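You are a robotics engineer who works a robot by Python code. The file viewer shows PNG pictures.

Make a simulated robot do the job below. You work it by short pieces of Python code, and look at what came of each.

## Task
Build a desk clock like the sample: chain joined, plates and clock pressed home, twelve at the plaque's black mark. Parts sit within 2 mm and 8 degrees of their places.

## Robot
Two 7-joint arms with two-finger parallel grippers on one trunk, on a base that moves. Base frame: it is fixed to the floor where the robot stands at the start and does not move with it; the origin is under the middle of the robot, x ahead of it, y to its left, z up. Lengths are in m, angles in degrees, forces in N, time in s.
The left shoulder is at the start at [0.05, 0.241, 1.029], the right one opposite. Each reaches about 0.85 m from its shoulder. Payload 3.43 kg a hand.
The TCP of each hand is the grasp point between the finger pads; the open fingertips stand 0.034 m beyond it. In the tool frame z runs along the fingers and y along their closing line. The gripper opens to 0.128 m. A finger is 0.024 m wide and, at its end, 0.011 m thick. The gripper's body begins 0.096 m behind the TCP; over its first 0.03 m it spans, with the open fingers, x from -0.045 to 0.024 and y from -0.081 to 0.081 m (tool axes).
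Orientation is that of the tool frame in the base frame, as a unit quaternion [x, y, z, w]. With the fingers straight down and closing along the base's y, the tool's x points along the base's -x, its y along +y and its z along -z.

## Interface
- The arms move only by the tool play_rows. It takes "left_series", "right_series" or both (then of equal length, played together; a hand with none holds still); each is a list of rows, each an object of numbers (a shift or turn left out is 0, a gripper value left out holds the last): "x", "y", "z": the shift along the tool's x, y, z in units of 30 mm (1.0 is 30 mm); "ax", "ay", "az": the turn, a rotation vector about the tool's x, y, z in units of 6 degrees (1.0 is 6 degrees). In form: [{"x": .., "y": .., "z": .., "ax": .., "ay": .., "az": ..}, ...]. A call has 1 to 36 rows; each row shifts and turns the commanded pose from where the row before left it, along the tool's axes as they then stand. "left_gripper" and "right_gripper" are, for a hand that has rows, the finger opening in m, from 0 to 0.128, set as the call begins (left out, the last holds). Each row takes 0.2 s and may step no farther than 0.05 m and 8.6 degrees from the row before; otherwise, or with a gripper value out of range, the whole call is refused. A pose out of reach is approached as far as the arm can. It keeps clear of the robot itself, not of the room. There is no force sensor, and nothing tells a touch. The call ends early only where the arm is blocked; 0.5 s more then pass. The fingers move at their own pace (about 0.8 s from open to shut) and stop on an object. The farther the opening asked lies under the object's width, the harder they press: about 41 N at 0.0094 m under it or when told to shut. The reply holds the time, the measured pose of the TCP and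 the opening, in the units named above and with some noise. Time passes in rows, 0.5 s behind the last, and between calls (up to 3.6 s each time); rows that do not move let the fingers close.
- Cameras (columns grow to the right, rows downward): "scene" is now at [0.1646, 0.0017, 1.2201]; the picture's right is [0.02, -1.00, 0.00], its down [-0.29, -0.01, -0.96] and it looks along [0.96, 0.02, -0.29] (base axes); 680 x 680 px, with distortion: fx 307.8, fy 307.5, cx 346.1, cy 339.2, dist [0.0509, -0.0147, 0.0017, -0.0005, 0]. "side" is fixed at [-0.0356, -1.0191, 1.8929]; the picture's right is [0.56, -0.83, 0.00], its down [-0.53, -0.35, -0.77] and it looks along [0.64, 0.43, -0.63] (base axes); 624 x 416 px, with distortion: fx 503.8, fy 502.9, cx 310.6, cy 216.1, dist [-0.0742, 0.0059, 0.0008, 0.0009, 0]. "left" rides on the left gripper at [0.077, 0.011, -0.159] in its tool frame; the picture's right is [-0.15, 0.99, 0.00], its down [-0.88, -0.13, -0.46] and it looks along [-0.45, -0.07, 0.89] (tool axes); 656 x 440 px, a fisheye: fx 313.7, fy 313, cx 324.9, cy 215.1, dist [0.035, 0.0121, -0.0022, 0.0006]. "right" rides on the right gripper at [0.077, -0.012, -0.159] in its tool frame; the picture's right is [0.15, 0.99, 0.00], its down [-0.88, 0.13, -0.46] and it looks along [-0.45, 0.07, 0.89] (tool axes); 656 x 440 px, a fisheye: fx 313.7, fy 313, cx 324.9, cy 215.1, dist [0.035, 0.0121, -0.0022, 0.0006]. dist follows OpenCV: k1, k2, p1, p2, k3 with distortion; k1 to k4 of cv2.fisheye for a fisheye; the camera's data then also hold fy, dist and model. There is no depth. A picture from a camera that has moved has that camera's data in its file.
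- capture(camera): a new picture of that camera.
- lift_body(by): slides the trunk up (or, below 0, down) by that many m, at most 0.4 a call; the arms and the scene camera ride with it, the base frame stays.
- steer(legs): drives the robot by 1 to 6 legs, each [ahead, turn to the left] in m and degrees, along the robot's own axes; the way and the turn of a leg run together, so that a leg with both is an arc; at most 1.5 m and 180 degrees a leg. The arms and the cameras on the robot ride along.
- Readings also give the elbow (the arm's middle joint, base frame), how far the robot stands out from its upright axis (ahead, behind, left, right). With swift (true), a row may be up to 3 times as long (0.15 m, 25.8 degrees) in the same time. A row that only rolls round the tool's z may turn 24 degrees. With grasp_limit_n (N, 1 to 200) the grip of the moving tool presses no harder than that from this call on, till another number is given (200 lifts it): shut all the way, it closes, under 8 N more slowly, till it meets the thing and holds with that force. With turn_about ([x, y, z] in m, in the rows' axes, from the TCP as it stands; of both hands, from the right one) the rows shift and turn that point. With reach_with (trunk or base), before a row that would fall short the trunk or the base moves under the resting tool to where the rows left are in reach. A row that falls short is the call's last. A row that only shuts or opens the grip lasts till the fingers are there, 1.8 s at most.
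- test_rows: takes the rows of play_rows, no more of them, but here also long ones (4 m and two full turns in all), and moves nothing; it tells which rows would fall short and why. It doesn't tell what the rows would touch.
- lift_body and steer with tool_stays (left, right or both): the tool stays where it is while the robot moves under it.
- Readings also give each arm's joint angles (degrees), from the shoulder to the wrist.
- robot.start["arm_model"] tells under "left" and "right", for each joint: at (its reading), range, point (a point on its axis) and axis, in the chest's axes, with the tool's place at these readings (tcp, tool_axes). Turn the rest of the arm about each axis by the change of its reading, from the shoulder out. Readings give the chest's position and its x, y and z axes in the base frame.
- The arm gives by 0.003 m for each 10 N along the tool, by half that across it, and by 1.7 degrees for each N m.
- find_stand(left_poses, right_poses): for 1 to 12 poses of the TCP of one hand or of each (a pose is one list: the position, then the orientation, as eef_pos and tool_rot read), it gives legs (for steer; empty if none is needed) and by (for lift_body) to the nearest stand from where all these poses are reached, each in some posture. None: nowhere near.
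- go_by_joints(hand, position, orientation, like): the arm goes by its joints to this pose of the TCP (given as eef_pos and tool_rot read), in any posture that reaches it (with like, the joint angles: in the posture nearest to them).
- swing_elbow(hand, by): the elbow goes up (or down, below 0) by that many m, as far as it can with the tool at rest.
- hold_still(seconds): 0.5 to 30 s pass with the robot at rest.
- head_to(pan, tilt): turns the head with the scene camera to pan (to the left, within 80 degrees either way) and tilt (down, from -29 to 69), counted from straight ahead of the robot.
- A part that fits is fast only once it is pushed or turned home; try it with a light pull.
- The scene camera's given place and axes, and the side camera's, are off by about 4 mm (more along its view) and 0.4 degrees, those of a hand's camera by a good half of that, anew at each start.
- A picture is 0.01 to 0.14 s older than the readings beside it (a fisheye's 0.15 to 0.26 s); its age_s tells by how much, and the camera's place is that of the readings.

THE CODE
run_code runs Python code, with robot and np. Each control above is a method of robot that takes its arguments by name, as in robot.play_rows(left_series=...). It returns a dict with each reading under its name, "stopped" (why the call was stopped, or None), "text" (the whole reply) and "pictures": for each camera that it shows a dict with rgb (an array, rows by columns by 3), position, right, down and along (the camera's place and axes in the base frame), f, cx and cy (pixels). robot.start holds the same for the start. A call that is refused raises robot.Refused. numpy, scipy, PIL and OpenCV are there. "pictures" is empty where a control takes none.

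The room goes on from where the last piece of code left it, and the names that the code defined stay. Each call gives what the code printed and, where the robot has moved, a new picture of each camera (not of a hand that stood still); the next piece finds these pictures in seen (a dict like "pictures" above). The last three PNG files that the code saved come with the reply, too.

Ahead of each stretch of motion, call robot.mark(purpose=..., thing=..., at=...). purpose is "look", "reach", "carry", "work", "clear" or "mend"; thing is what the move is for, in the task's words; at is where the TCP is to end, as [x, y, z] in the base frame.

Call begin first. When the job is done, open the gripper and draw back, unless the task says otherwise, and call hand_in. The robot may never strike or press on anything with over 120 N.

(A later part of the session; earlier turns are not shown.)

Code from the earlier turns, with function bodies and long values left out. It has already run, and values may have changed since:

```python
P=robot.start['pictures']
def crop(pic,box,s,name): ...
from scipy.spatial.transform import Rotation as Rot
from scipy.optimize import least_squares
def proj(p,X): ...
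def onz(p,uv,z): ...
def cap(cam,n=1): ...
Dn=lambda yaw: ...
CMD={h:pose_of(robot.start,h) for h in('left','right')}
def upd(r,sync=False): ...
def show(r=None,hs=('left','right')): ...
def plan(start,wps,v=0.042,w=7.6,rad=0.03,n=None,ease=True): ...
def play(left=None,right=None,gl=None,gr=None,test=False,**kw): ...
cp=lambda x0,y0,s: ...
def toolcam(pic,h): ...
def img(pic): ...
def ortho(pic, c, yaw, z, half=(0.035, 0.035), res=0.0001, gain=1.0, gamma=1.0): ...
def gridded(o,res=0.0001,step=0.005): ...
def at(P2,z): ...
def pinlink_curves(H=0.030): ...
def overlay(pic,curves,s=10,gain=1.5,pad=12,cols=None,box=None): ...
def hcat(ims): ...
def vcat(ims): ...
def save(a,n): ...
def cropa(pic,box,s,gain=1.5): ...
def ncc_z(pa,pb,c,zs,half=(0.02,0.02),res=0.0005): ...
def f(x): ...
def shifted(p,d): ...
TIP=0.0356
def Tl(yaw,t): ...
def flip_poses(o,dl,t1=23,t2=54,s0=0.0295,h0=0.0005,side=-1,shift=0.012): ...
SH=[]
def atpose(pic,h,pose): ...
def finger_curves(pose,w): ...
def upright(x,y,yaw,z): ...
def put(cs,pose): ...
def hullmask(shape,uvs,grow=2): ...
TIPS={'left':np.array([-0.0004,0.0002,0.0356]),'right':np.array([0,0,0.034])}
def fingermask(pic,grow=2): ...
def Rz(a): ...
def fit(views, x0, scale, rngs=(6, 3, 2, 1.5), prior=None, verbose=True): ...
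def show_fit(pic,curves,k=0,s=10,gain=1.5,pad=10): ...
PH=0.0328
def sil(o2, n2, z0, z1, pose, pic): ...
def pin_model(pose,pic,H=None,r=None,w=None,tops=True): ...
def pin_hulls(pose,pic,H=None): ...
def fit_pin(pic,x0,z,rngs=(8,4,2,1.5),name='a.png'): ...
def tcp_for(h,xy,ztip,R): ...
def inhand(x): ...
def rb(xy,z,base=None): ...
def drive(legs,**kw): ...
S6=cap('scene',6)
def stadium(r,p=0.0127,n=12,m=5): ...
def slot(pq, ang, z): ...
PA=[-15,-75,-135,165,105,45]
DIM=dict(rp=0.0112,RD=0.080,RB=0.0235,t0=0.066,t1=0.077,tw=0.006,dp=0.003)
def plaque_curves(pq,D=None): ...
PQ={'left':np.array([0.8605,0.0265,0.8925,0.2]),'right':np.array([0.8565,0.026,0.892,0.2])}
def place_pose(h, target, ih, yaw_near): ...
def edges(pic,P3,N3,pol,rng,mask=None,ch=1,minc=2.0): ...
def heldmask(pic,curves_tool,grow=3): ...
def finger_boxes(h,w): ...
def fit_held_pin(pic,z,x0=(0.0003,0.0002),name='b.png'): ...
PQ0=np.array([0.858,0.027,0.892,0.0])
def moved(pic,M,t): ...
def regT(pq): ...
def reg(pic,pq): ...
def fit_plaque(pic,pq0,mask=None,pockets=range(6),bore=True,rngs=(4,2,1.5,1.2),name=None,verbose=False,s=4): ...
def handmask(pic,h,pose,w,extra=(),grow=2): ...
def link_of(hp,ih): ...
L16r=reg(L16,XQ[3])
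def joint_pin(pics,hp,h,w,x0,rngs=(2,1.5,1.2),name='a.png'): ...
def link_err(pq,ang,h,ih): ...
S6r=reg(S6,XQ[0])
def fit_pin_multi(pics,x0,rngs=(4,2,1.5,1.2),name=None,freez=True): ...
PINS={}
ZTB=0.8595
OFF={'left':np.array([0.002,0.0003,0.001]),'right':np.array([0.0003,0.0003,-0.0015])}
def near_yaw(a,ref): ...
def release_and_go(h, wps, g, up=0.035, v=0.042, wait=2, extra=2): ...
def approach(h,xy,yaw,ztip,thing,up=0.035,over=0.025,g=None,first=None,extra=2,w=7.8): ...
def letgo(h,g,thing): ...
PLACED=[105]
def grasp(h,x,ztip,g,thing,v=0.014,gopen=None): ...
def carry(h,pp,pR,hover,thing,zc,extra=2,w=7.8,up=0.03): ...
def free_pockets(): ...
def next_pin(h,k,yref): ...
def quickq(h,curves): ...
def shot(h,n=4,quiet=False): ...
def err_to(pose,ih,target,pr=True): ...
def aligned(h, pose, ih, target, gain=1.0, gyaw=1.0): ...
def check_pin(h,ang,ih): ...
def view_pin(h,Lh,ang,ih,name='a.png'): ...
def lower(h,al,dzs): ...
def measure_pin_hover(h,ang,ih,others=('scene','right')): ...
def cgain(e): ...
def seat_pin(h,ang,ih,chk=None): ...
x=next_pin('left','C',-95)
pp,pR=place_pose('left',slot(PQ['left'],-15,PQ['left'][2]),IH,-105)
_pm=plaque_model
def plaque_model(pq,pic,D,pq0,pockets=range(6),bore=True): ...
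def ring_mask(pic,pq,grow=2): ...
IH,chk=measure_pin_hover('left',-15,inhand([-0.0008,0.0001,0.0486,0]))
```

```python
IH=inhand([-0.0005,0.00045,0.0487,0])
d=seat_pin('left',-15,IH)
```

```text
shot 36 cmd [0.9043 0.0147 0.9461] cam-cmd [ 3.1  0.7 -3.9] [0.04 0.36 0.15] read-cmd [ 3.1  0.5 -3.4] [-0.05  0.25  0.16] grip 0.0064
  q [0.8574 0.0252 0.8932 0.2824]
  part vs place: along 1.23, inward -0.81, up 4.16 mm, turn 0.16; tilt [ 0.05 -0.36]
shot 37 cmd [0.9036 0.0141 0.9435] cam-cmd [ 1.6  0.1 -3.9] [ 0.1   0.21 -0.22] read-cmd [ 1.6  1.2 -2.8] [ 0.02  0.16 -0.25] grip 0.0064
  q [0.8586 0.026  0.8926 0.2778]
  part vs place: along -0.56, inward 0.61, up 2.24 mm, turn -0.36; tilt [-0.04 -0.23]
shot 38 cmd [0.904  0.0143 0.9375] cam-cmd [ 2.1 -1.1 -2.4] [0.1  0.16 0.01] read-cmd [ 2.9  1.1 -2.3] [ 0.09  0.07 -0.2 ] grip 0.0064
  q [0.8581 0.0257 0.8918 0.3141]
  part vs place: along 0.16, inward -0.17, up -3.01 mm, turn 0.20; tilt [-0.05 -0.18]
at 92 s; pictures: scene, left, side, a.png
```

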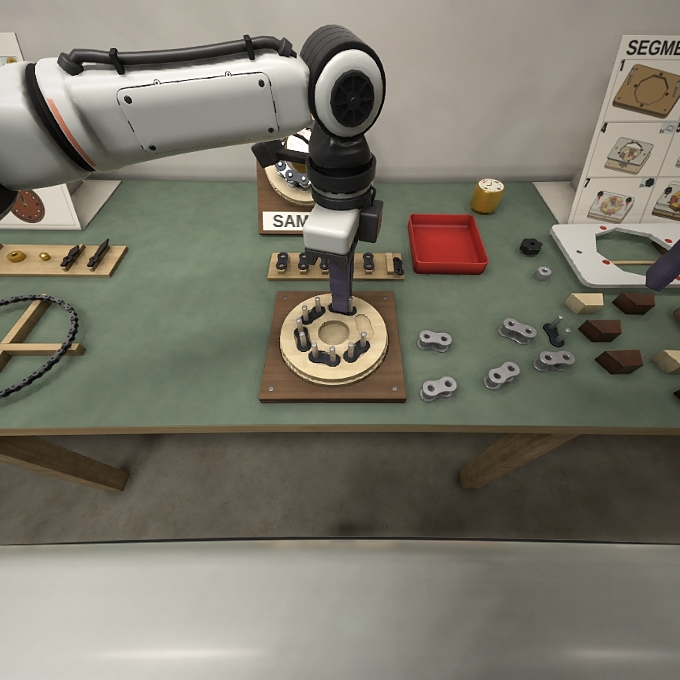

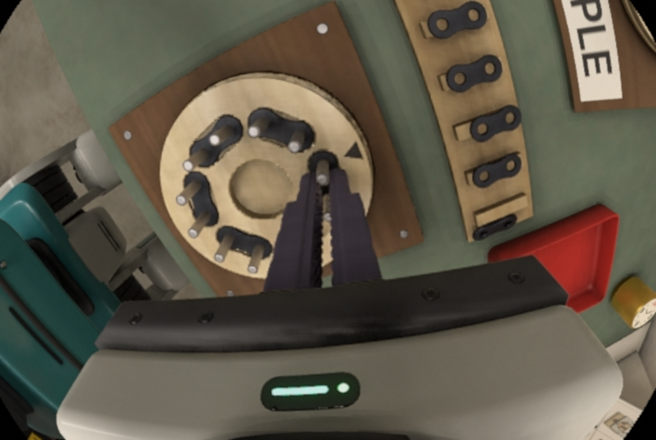

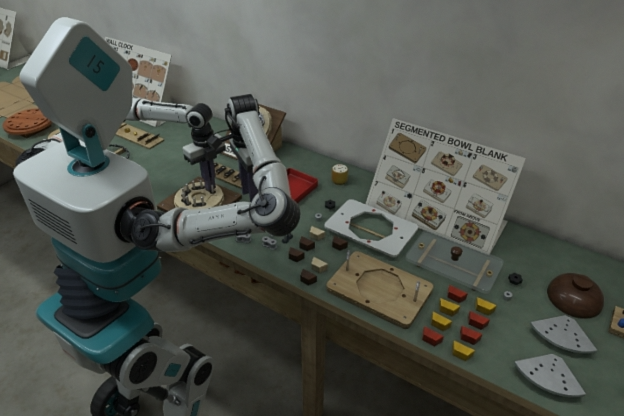

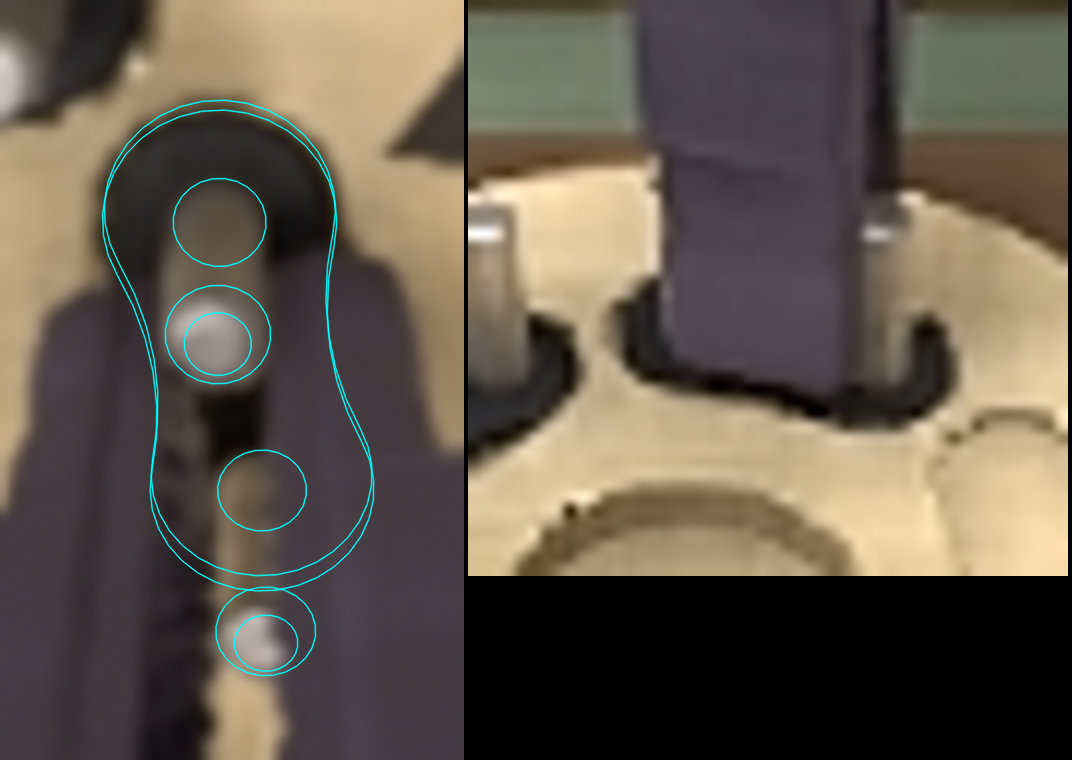

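```python
PLACED.append(-15)
R0p=P['right']; Rr=SH[9]
save(vcat([hcat([cropa(R0p,(195,148,245,208),12),cropa(R0p,(405,175,455,235),12)]),hcat([cropa(Rr,(255,155,305,215),12),cropa(Rr,(350,165,400,225),12)])]),'a.png')
rs=[(s['read'][1].T@(s['camp'][0]-s['read'][0]),np.degrees(Rot.from_matrix(s['read'][1].T@s['camp'][1]).as_rotvec())) for s in SH if s['h']=='left']
print(np.mean([r_[0] for r_ in rs],0)*1000,np.mean([r_[1] for r_ in rs],0))
rs=[(s['read'][1].T@(s['camp'][0]-s['read'][0]),np.degrees(Rot.from_matrix(s['read'][1].T@s['camp'][1]).as_rotvec())) for s in SH if s['h']=='right']
print(np.mean([r_[0] for r_ in rs],0)*1000,np.mean([r_[1] for r_ in rs],0))
```

```text
[-0.731  -0.3133 -0.5747] [ 0.0438  0.0512 -0.0214]
[-0.276   1.2008 -0.0747] [ 0.1077 -0.0275  0.097 ]
at 92 s; pictures: a.png
```

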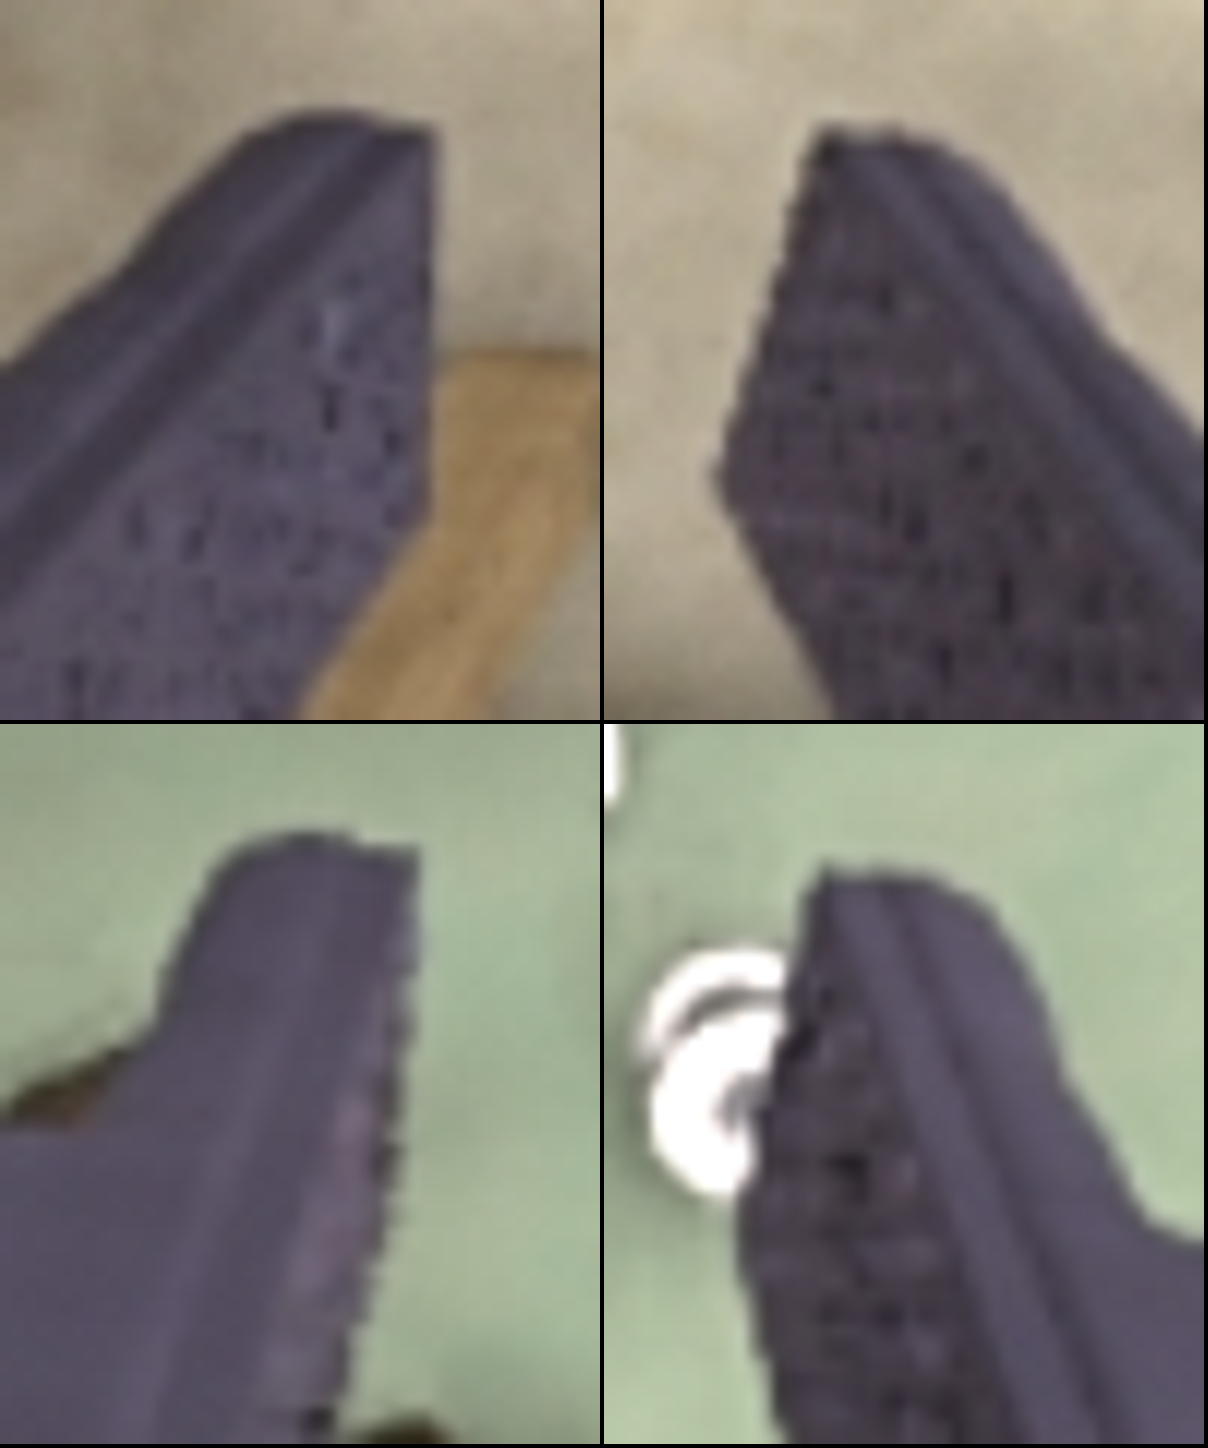

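```python
TR=toolcam(Rr,'right')
fo=[(cp(195,148,12)(438,131),+1,-1,.1281),(cp(195,148,12)(432,515),-1,-1,.1281),(cp(405,175,12)(210,126),1,1,.1281),(cp(405,175,12)(108,485),-1,1,.1281),
(cp(255,155,12)(419,124),1,-1,.0499),(cp(350,165,12)(211,142),1,1,.0499),(cp(350,165,12)(129,498),-1,1,.0499)]
def f(x): return np.concatenate([proj(TR,[x[0]+sx*x[3],x[1]+sy*(w/2+x[4]),x[2]])-uv for uv,sx,sy,w in fo])
s=least_squares(f,[0,0,.034,.012,0],x_scale=.001); print(s.x*1000,np.round(s.fun,2))
TIPS['right']=s.x[:3].copy()
Rs=shot('right',2); CMD['right']=(CMD['right'][0],Rs['pose'][1])
OFF['right']=np.array([0.001,0.0005,-0.001])
letgo('left',0.024,'pin link')
p0,R0_=CMD['left']; LPARK=(np.array([0.82,0.32,1.02]),Dn(0))
pl=plan(CMD['left'],[(p0+[0,0,0.04],R0_),LPARK],w=8,rad=0.02)
c=PINS['E'][:2]+OFF['right'][:2]; yw=near_yaw(PINS['E'][2],0); pre=tcp_for('right',c,ZTB+OFF['right'][2]+PH+0.008,Dn(yw))
pr=plan(CMD['right'],[(pre+[0,0,0.035],Dn(yw)),(pre,Dn(yw))],n=len(pl)-3); pr+=[pr[-1]]*3
robot.mark(purpose='reach',thing='last pin link',at=[float(v) for v in pre])
play(pl,pr,test=True); play(pl,pr,gr=0.024); show()
Rp=shot('right'); x=fit_pin(Rp,[c[0],c[1],yw],ZTB+OFF['right'][2],rngs=(6,3,2,1.5),name='c.png')
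```

```text
[-0.0188  1.0165 34.9118 11.4769  0.7832] [ 0.21 -0.21 -0.26 -0.49  0.03 -0.09 -0.08 -0.54  0.06  0.46 -0.07 -0.16  0.09  1.02]
shot 39 cmd [ 0.7713 -0.2836  1.1007] cam-cmd [1.7 1.1 0.3] [ 0.11 -0.02 -0.38] read-cmd [ 0.7 -0.2  0.4] [ 0.22 -0.03 -0.22] grip 0.0499
16 rows: every row is in reach
t 96.0 stopped None base [0.4407, 0.0037, 0.3] chest [0.4431, 0.0052, 1.1312] out [0.484, 0.28, 0.583, 0.578]
left [0.8221 0.3202 1.0168] yaw -0.00 err mm [ 2.1  0.2 -3.2] deg [ 0.34 -0.11  0.  ] grip 0.0243 [109.6, 67.8, -89.1, 115.6, 105.0, -103.9, 49.6]
right [ 0.8772 -0.3213  0.935 ] yaw 1.03 err mm [-0.2  0.   0.8] deg [-0.    0.34  0.14] grip 0.0237 [113.5, 63.2, -111.9, 106.2, -79.9, 86.6, -140.2]
shot 40 cmd [ 0.8774 -0.3213  0.9342] cam-cmd [ 1.  -0.4  0.5] [0.  0.3 0.1] read-cmd [-0.2  0.   0.8] [-0.    0.34  0.14] grip 0.0237
fit [ 0.8788 -0.32    0.8086] n 60 medres 0.10 sd [0.     0.     0.1219]
at 96 s; pictures: scene, right, left, side, c.png
```

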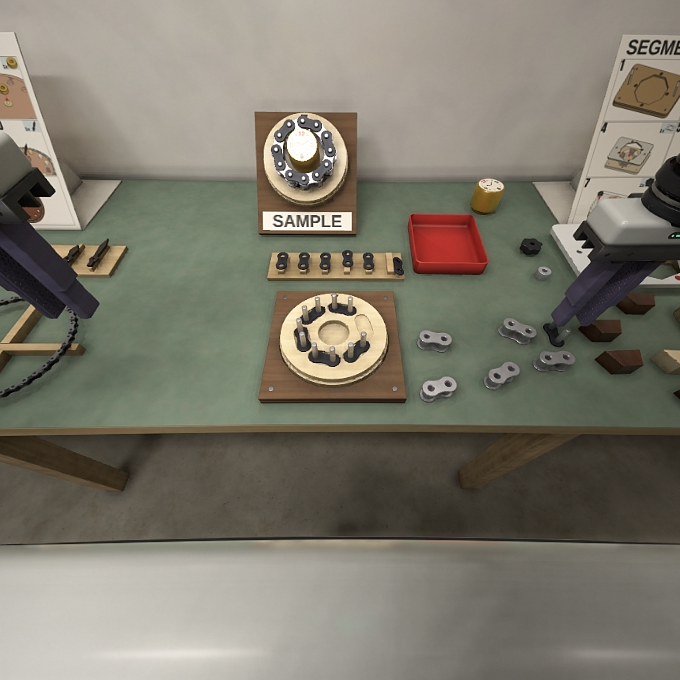

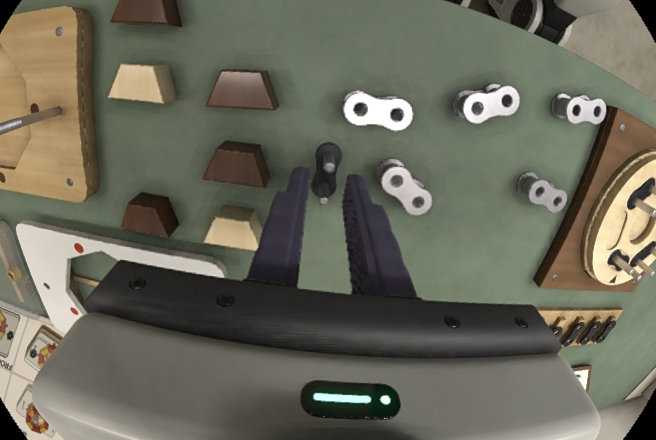

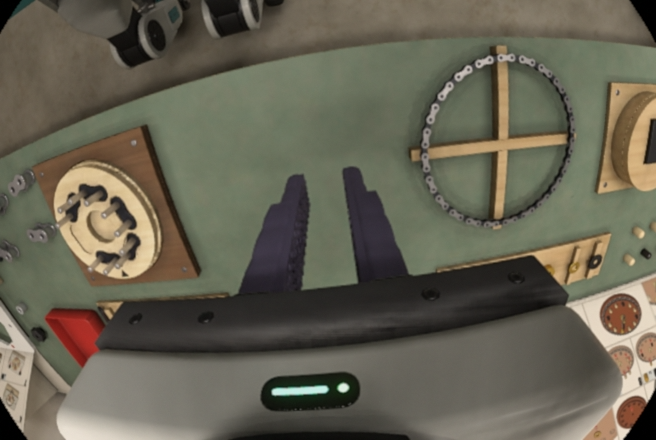

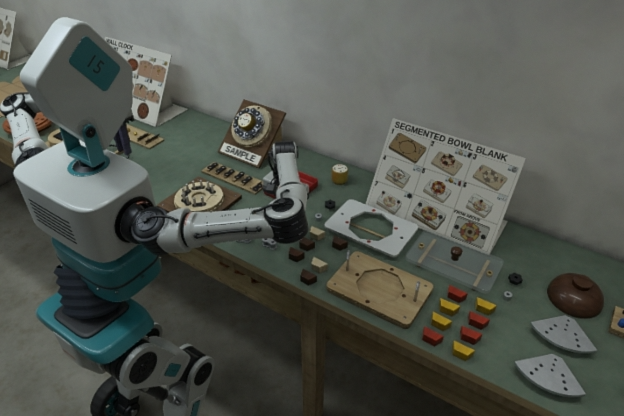

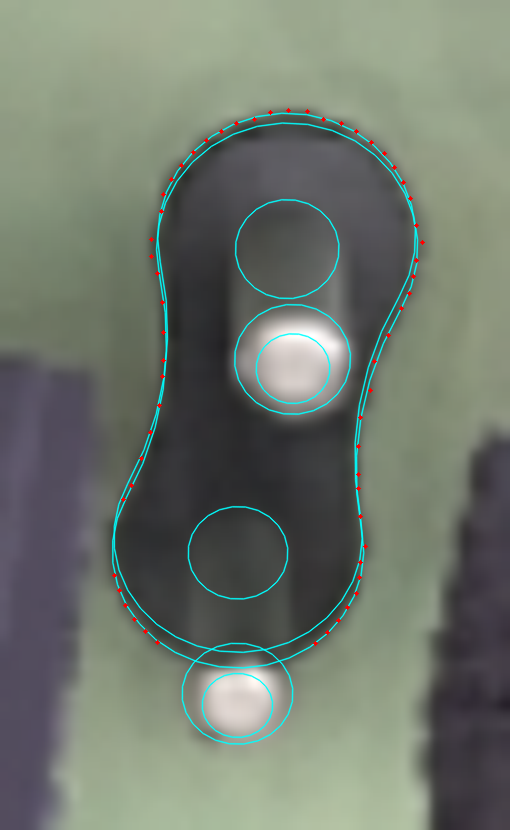

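```python
RE=Rp
grasp('right',x,ZTB+OFF['right'][2]+0.013,0.002,'last pin link')
IH=inhand([0.0,0.001,TIPS['right'][2]+0.013,0])
PQ['right']=np.array([0.859,0.0275,0.891,0.2]); PQ['left']=np.array([0.8595,0.027,0.893,0.2])
pp,pR=place_pose('right',slot(PQ['right'],-75,PQ['right'][2]),IH,15)
carry('right',pp,pR,0.005,'pin link into its pocket',pp[2]+0.055)
IH,chk=measure_pin_hover('right',-75,IH,('scene','left'))
```

```text
grip 0.0062
shot 41 cmd [ 0.8717 -0.0192  0.9439] cam-cmd [0.6 1.7 0.5] [-0.33  0.15 -0.16] read-cmd [-0.3  0.4  1.6] [-0.16  0.33 -0.14] grip 0.0065
fit [0.8604 0.0274 0.8905 0.2117] n 170 medres 0.20 sd [0.0001 0.0001 0.0001 0.1375]
fit [0.8589 0.027  0.8913 0.307 ] n 190 medres 0.12 sd [0.0001 0.     0.0002 0.0815]
fit [0.8602 0.0282 0.8934 0.065 ] n 196 medres 0.20 sd [0.0001 0.0003 0.0003 0.1539]
fit [-0.0004 -0.0003  0.0474] n 90 medres 0.15 sd [0.0001 0.0001 0.0001]
  part vs place: along -1.10, inward -1.10, up 6.06 mm, turn -0.17; tilt [0.24 0.28]
at 101 s; pictures: scene, right, side, a.png, b.png
```

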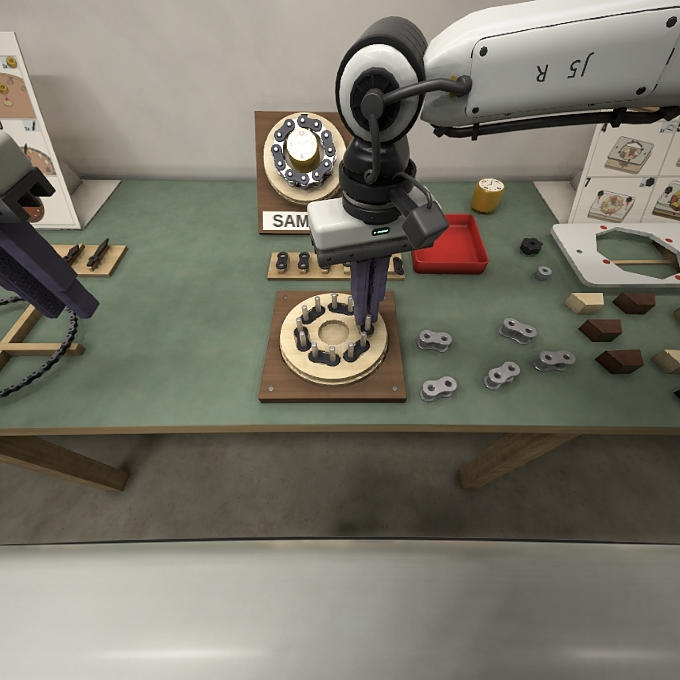

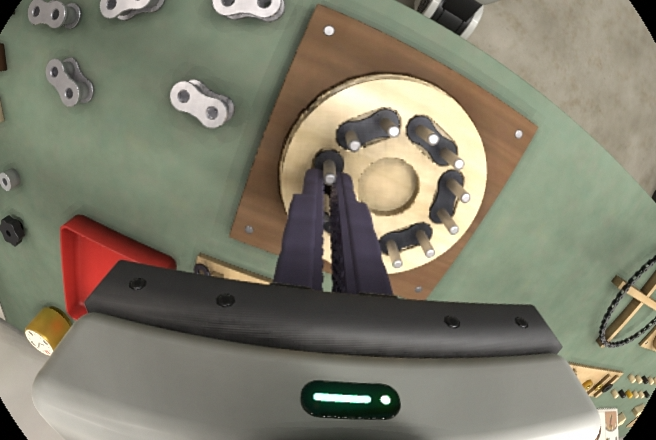

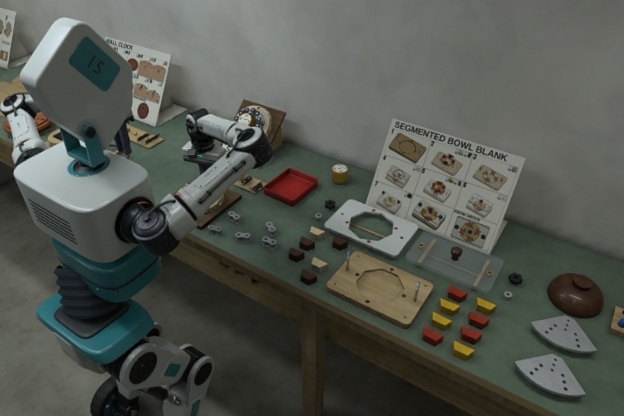

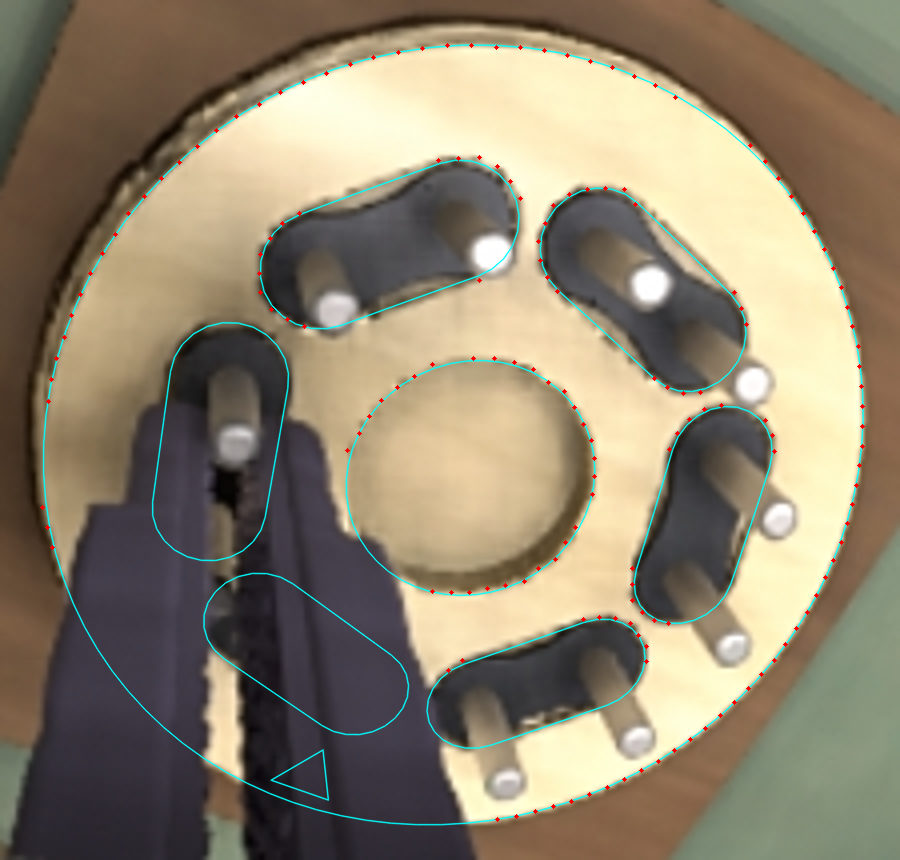

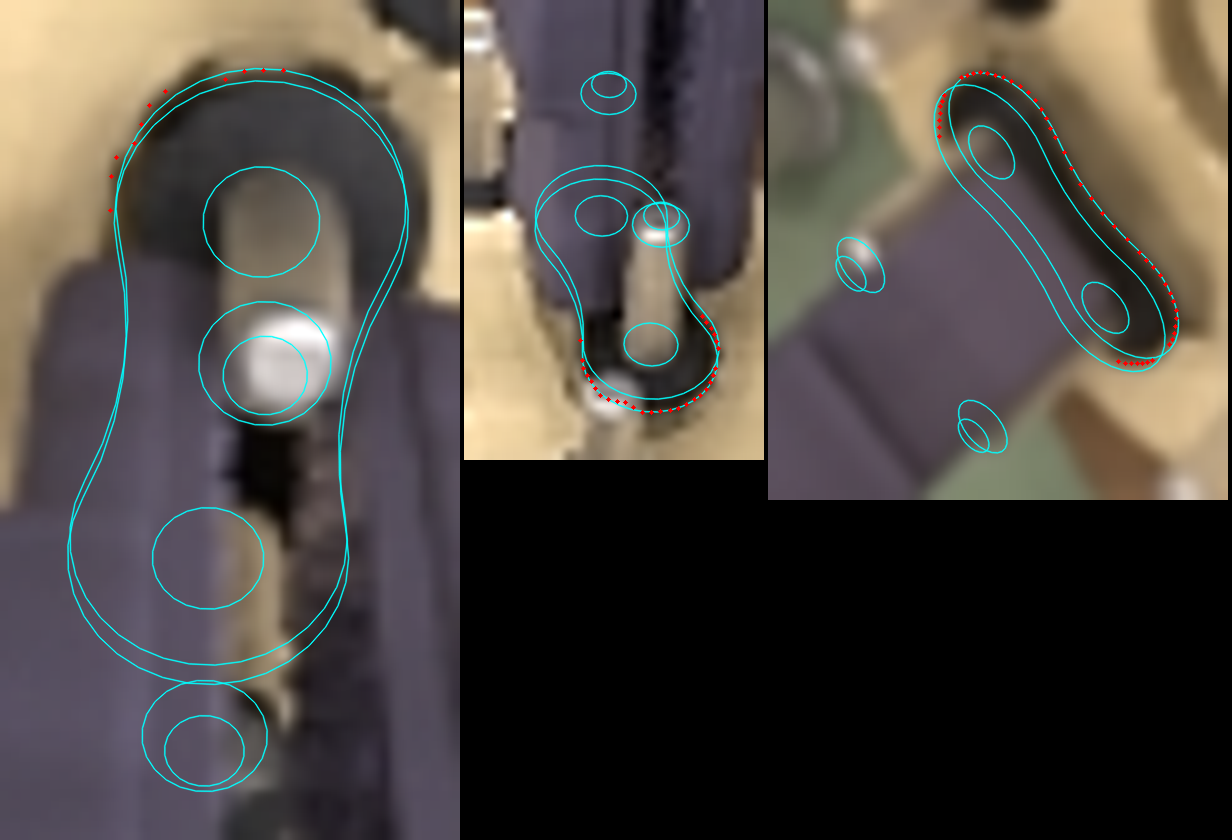

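```python
IH=inhand([-0.0003,0.001,0.0477,0])
Lh,tg,e=check_pin('right',-75,IH)
upd(robot.hold_still(seconds=0.8))
Lh,tg,e=check_pin('right',-75,IH)
M,t=regT(PQ['right']); hp=(M@Lh['pose'][0]+t,M@Lh['pose'][1]); lk=link_of(hp,IH)
ims=[]
for o_ in('scene','left'):
    p=cap('scene',6) if o_=='scene' else shot(o_,6,True); q0=PQ[o_]; pr=reg(p,q0)
    m=handmask(pr,'right',hp,0.0064,[np.vstack(put(pinlink_curves(PH),lk))],3)|ring_mask(p,q0)
    qq=fit_plaque(p,q0,m,free_pockets(),verbose=True); pr=reg(p,qq)
    cs=put(pinlink_curves(PH),lk)+plaque_curves(PQ0)+finger_curves(hp,.0064); u=proj(pr,lk[0]+[0,0,.005]).astype(int)
    ims.append(overlay(pr,cs,s=14,gain=1.2,box=(u[0]-28,u[1]-30,u[0]+28,u[1]+30)))
save(hcat(ims),'a.png')
save(overlay(reg(Lh,PQ['right']),put(pinlink_curves(PH),lk)+plaque_curves(PQ0),s=12,gain=1.2,box=(290,115,380,200)),'b.png')
```

```text
shot 43 cmd [ 0.8717 -0.0192  0.9439] cam-cmd [0.6 1.7 0.5] [-0.33  0.15 -0.16] read-cmd [-0.3  0.4  1.6] [-0.16  0.33 -0.14] grip 0.0065
  q [0.8604 0.0274 0.8904 0.2746]
  part vs place: along -1.24, inward 0.24, up 5.78 mm, turn -0.23; tilt [0.24 0.28]
shot 44 cmd [ 0.8717 -0.0192  0.9439] cam-cmd [0.7 1.7 0.8] [-0.36  0.15 -0.15] read-cmd [-0.2  0.4  1.9] [-0.26  0.2  -0.14] grip 0.0065
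  q [0.8599 0.0281 0.8901 0.136 ]
  part vs place: along -0.92, inward -0.62, up 6.15 mm, turn -0.09; tilt [0.24 0.31]
fit [0.8589 0.0271 0.8914 0.2984] n 190 medres 0.11 sd [0.0001 0.     0.0002 0.0751]
fit [ 0.8602  0.028   0.8933 -0.0047] n 197 medres 0.18 sd [0.0001 0.0002 0.0002 0.1338]
at 102 s; pictures: scene, side, a.png, b.png
```

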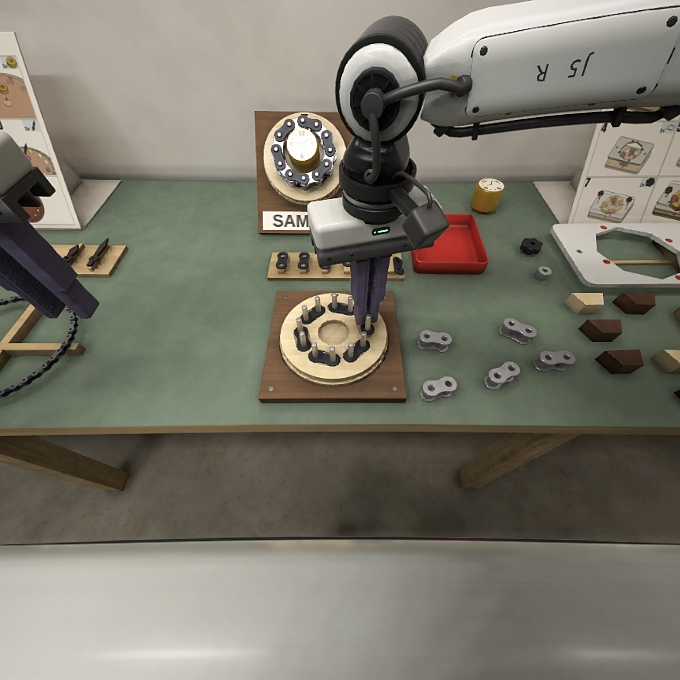

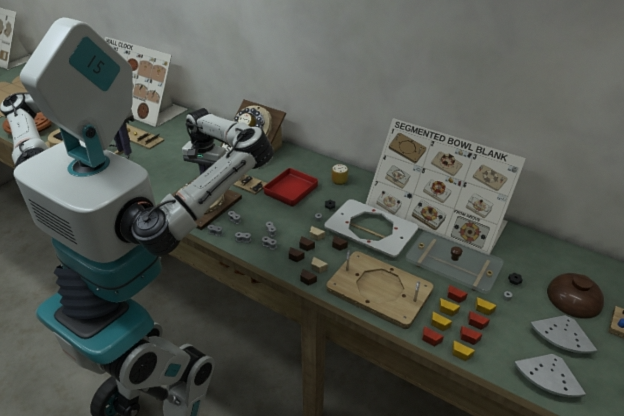

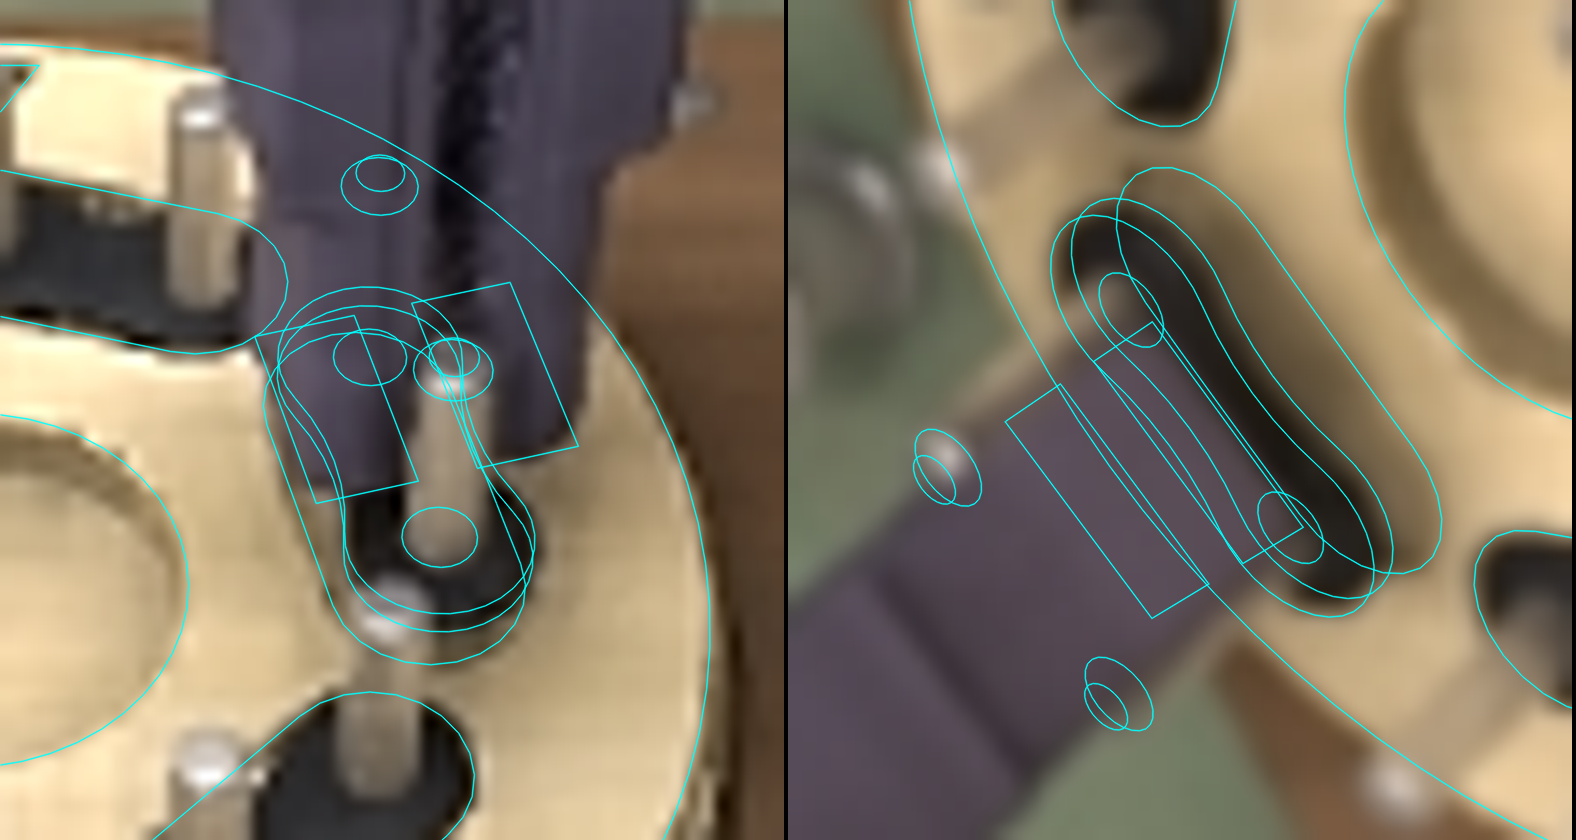

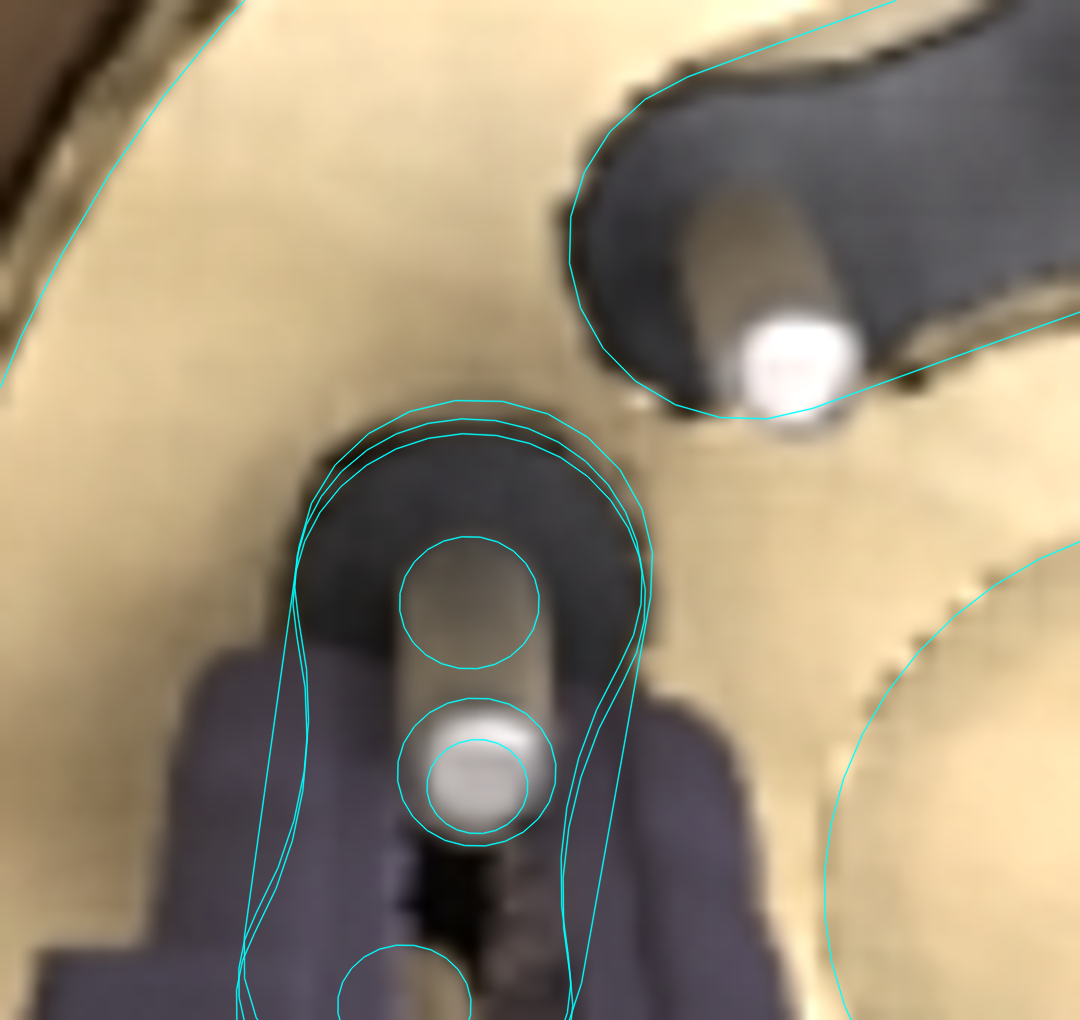

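```python
def seat_pin(h,ang,ih,chk=None):
    Lh,tg,(d,a_)=chk or check_pin(h,ang,ih)
    if np.hypot(d[0],d[1])>0.6 or abs(a_)>0.8:
        al=aligned(h,Lh['pose'],ih,tg,0.9); lower(h,al,[(d[2]/1000+0.0016)/2]+[0.0016]*5)
        Lh,tg,(d,a_)=check_pin(h,ang,ih)
    al=aligned(h,Lh['pose'],ih,tg,0.8); lower(h,al,[min(d[2]/2000,0.002),-0.0015]+[-0.0038]*4)
    q=PQ[h].copy(); Lh,tg,(d,a_)=check_pin(h,ang,ih); PQ[h]=q; view_pin(h,Lh,ang,ih); return d
d=seat_pin('right',-75,IH,(Lh,tg,e))
```

```text
shot 46 cmd [ 0.8723 -0.0184  0.9394] cam-cmd [ 1.1  2.2 -0.2] [-0.36  0.14 -0.21] read-cmd [-0.5  0.5  0.6] [-0.26  0.2  -0.23] grip 0.0065
  q [0.8606 0.0278 0.8906 0.307 ]
  part vs place: along -0.79, inward 0.46, up 1.04 mm, turn -0.23; tilt [0.23 0.31]
shot 47 cmd [ 0.8731 -0.0186  0.9345] cam-cmd [0.8 0.7 0.8] [-0.29  0.19  0.07] read-cmd [-0.8  0.1 -0. ] [-0.26  0.2   0.11] grip 0.0065
  q [0.8602 0.0276 0.8903 0.3091]
  part vs place: along 0.30, inward 0.19, up -3.50 mm, turn 0.28; tilt [0.26 0.23]
at 104 s; pictures: scene, right, side, a.png
```

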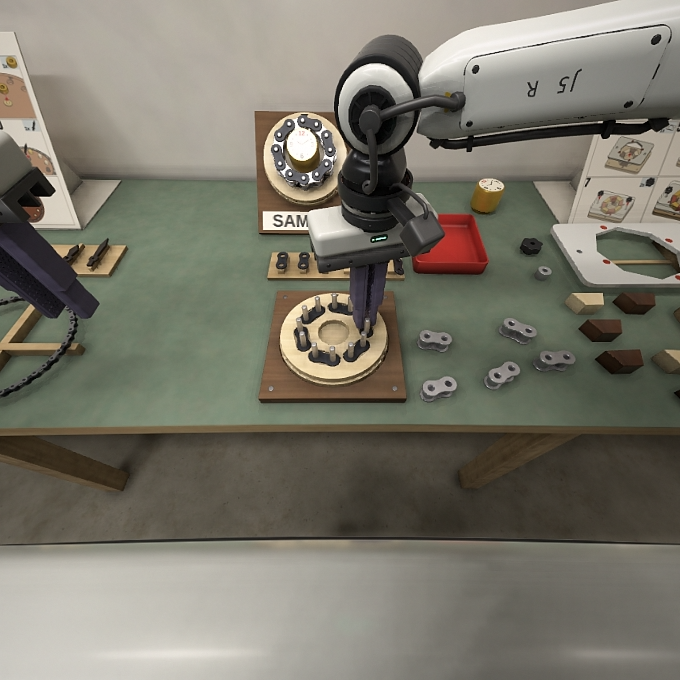

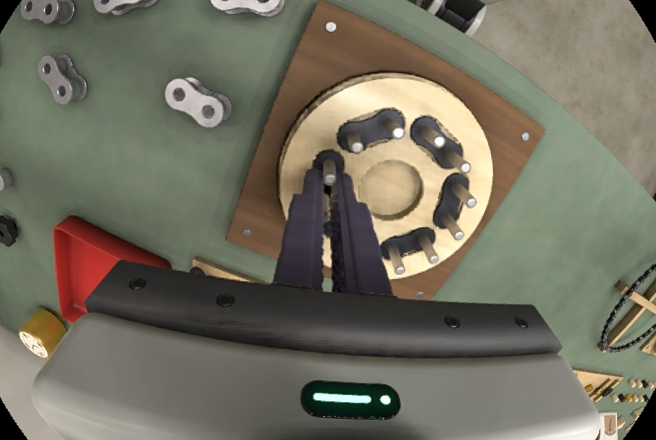

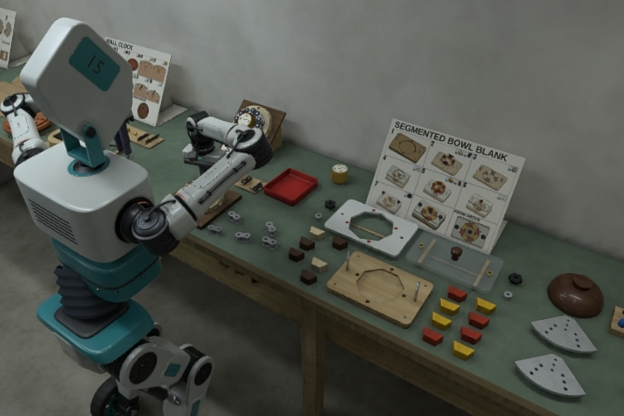

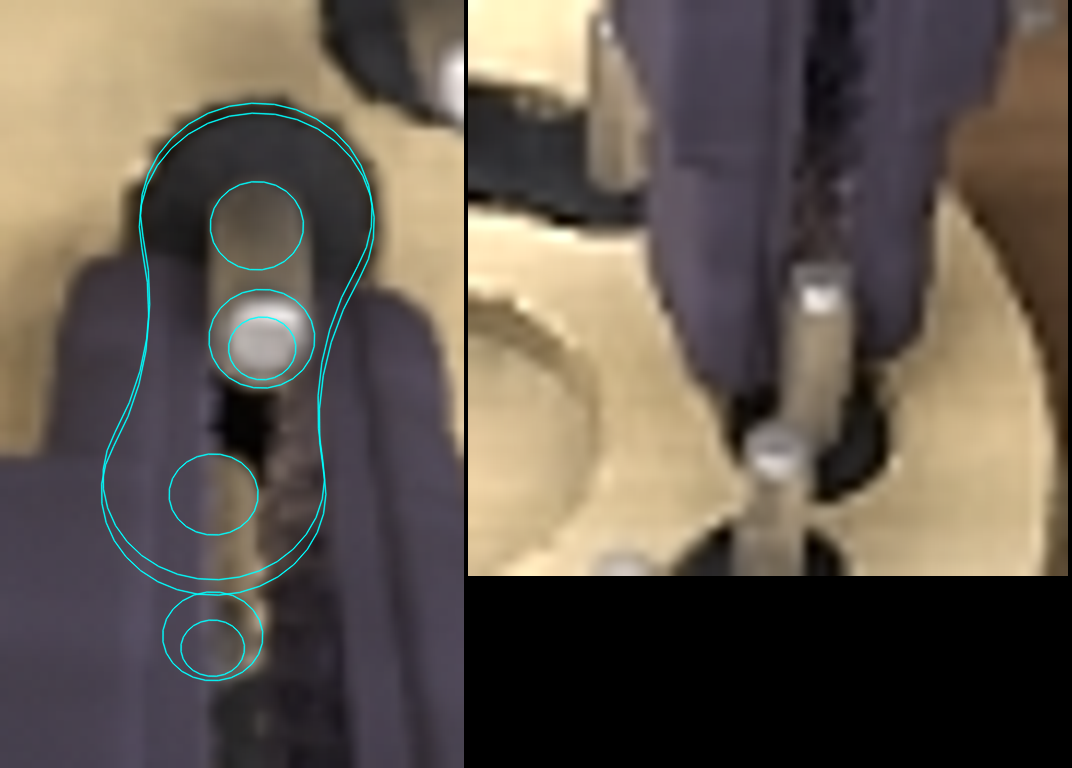

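```python
PLACED.append(-75)
R44=reg(SH[44],np.array([0.8599,0.0281,0.8901,0.136]))
REr=shifted(RE,-np.array([0.0024,0.0008,-0.001]))
INN={}
for k,(u1,u2) in dict(I1=((426,338),(444,340)),I2=((430,387),(449,384)),I3=((497,374),(511,368)),I4=((508,324),(527,329)),I5=((547,358),(566,358))).items():
    a1,a2=onz(S6r,u1,ZTB+.022),onz(S6r,u2,ZTB+.022); c=(a1+a2)/2; INN[k]=np.array([c[0],c[1],np.degrees(np.arctan2(*(a2-a1)[1::-1])),ZTB+.022]); print(k,INN[k])
save(vcat([hcat([gridded(ortho(p,INN[k],INN[k][2],ZTB+.022,(0.032,0.02),0.0001,0.85)) for k,p in(('I1',R44),('I5',REr),('I3',REr),('I1',L16r))])]),'a.png')
crop(S6,(410,310,590,410),8,'b.png')
```

```text
I1 [  0.8511  -0.1256 -97.8923   0.8815]
I2 [  0.7739  -0.1188 -80.0429   0.8815]
I3 [  0.7969  -0.2118 -66.2771   0.8815]
I4 [   0.8748   -0.2548 -110.7688    0.8815]
I5 [  0.8184  -0.2911 -89.6527   0.8815]
at 104 s; pictures: a.png, b.png
```

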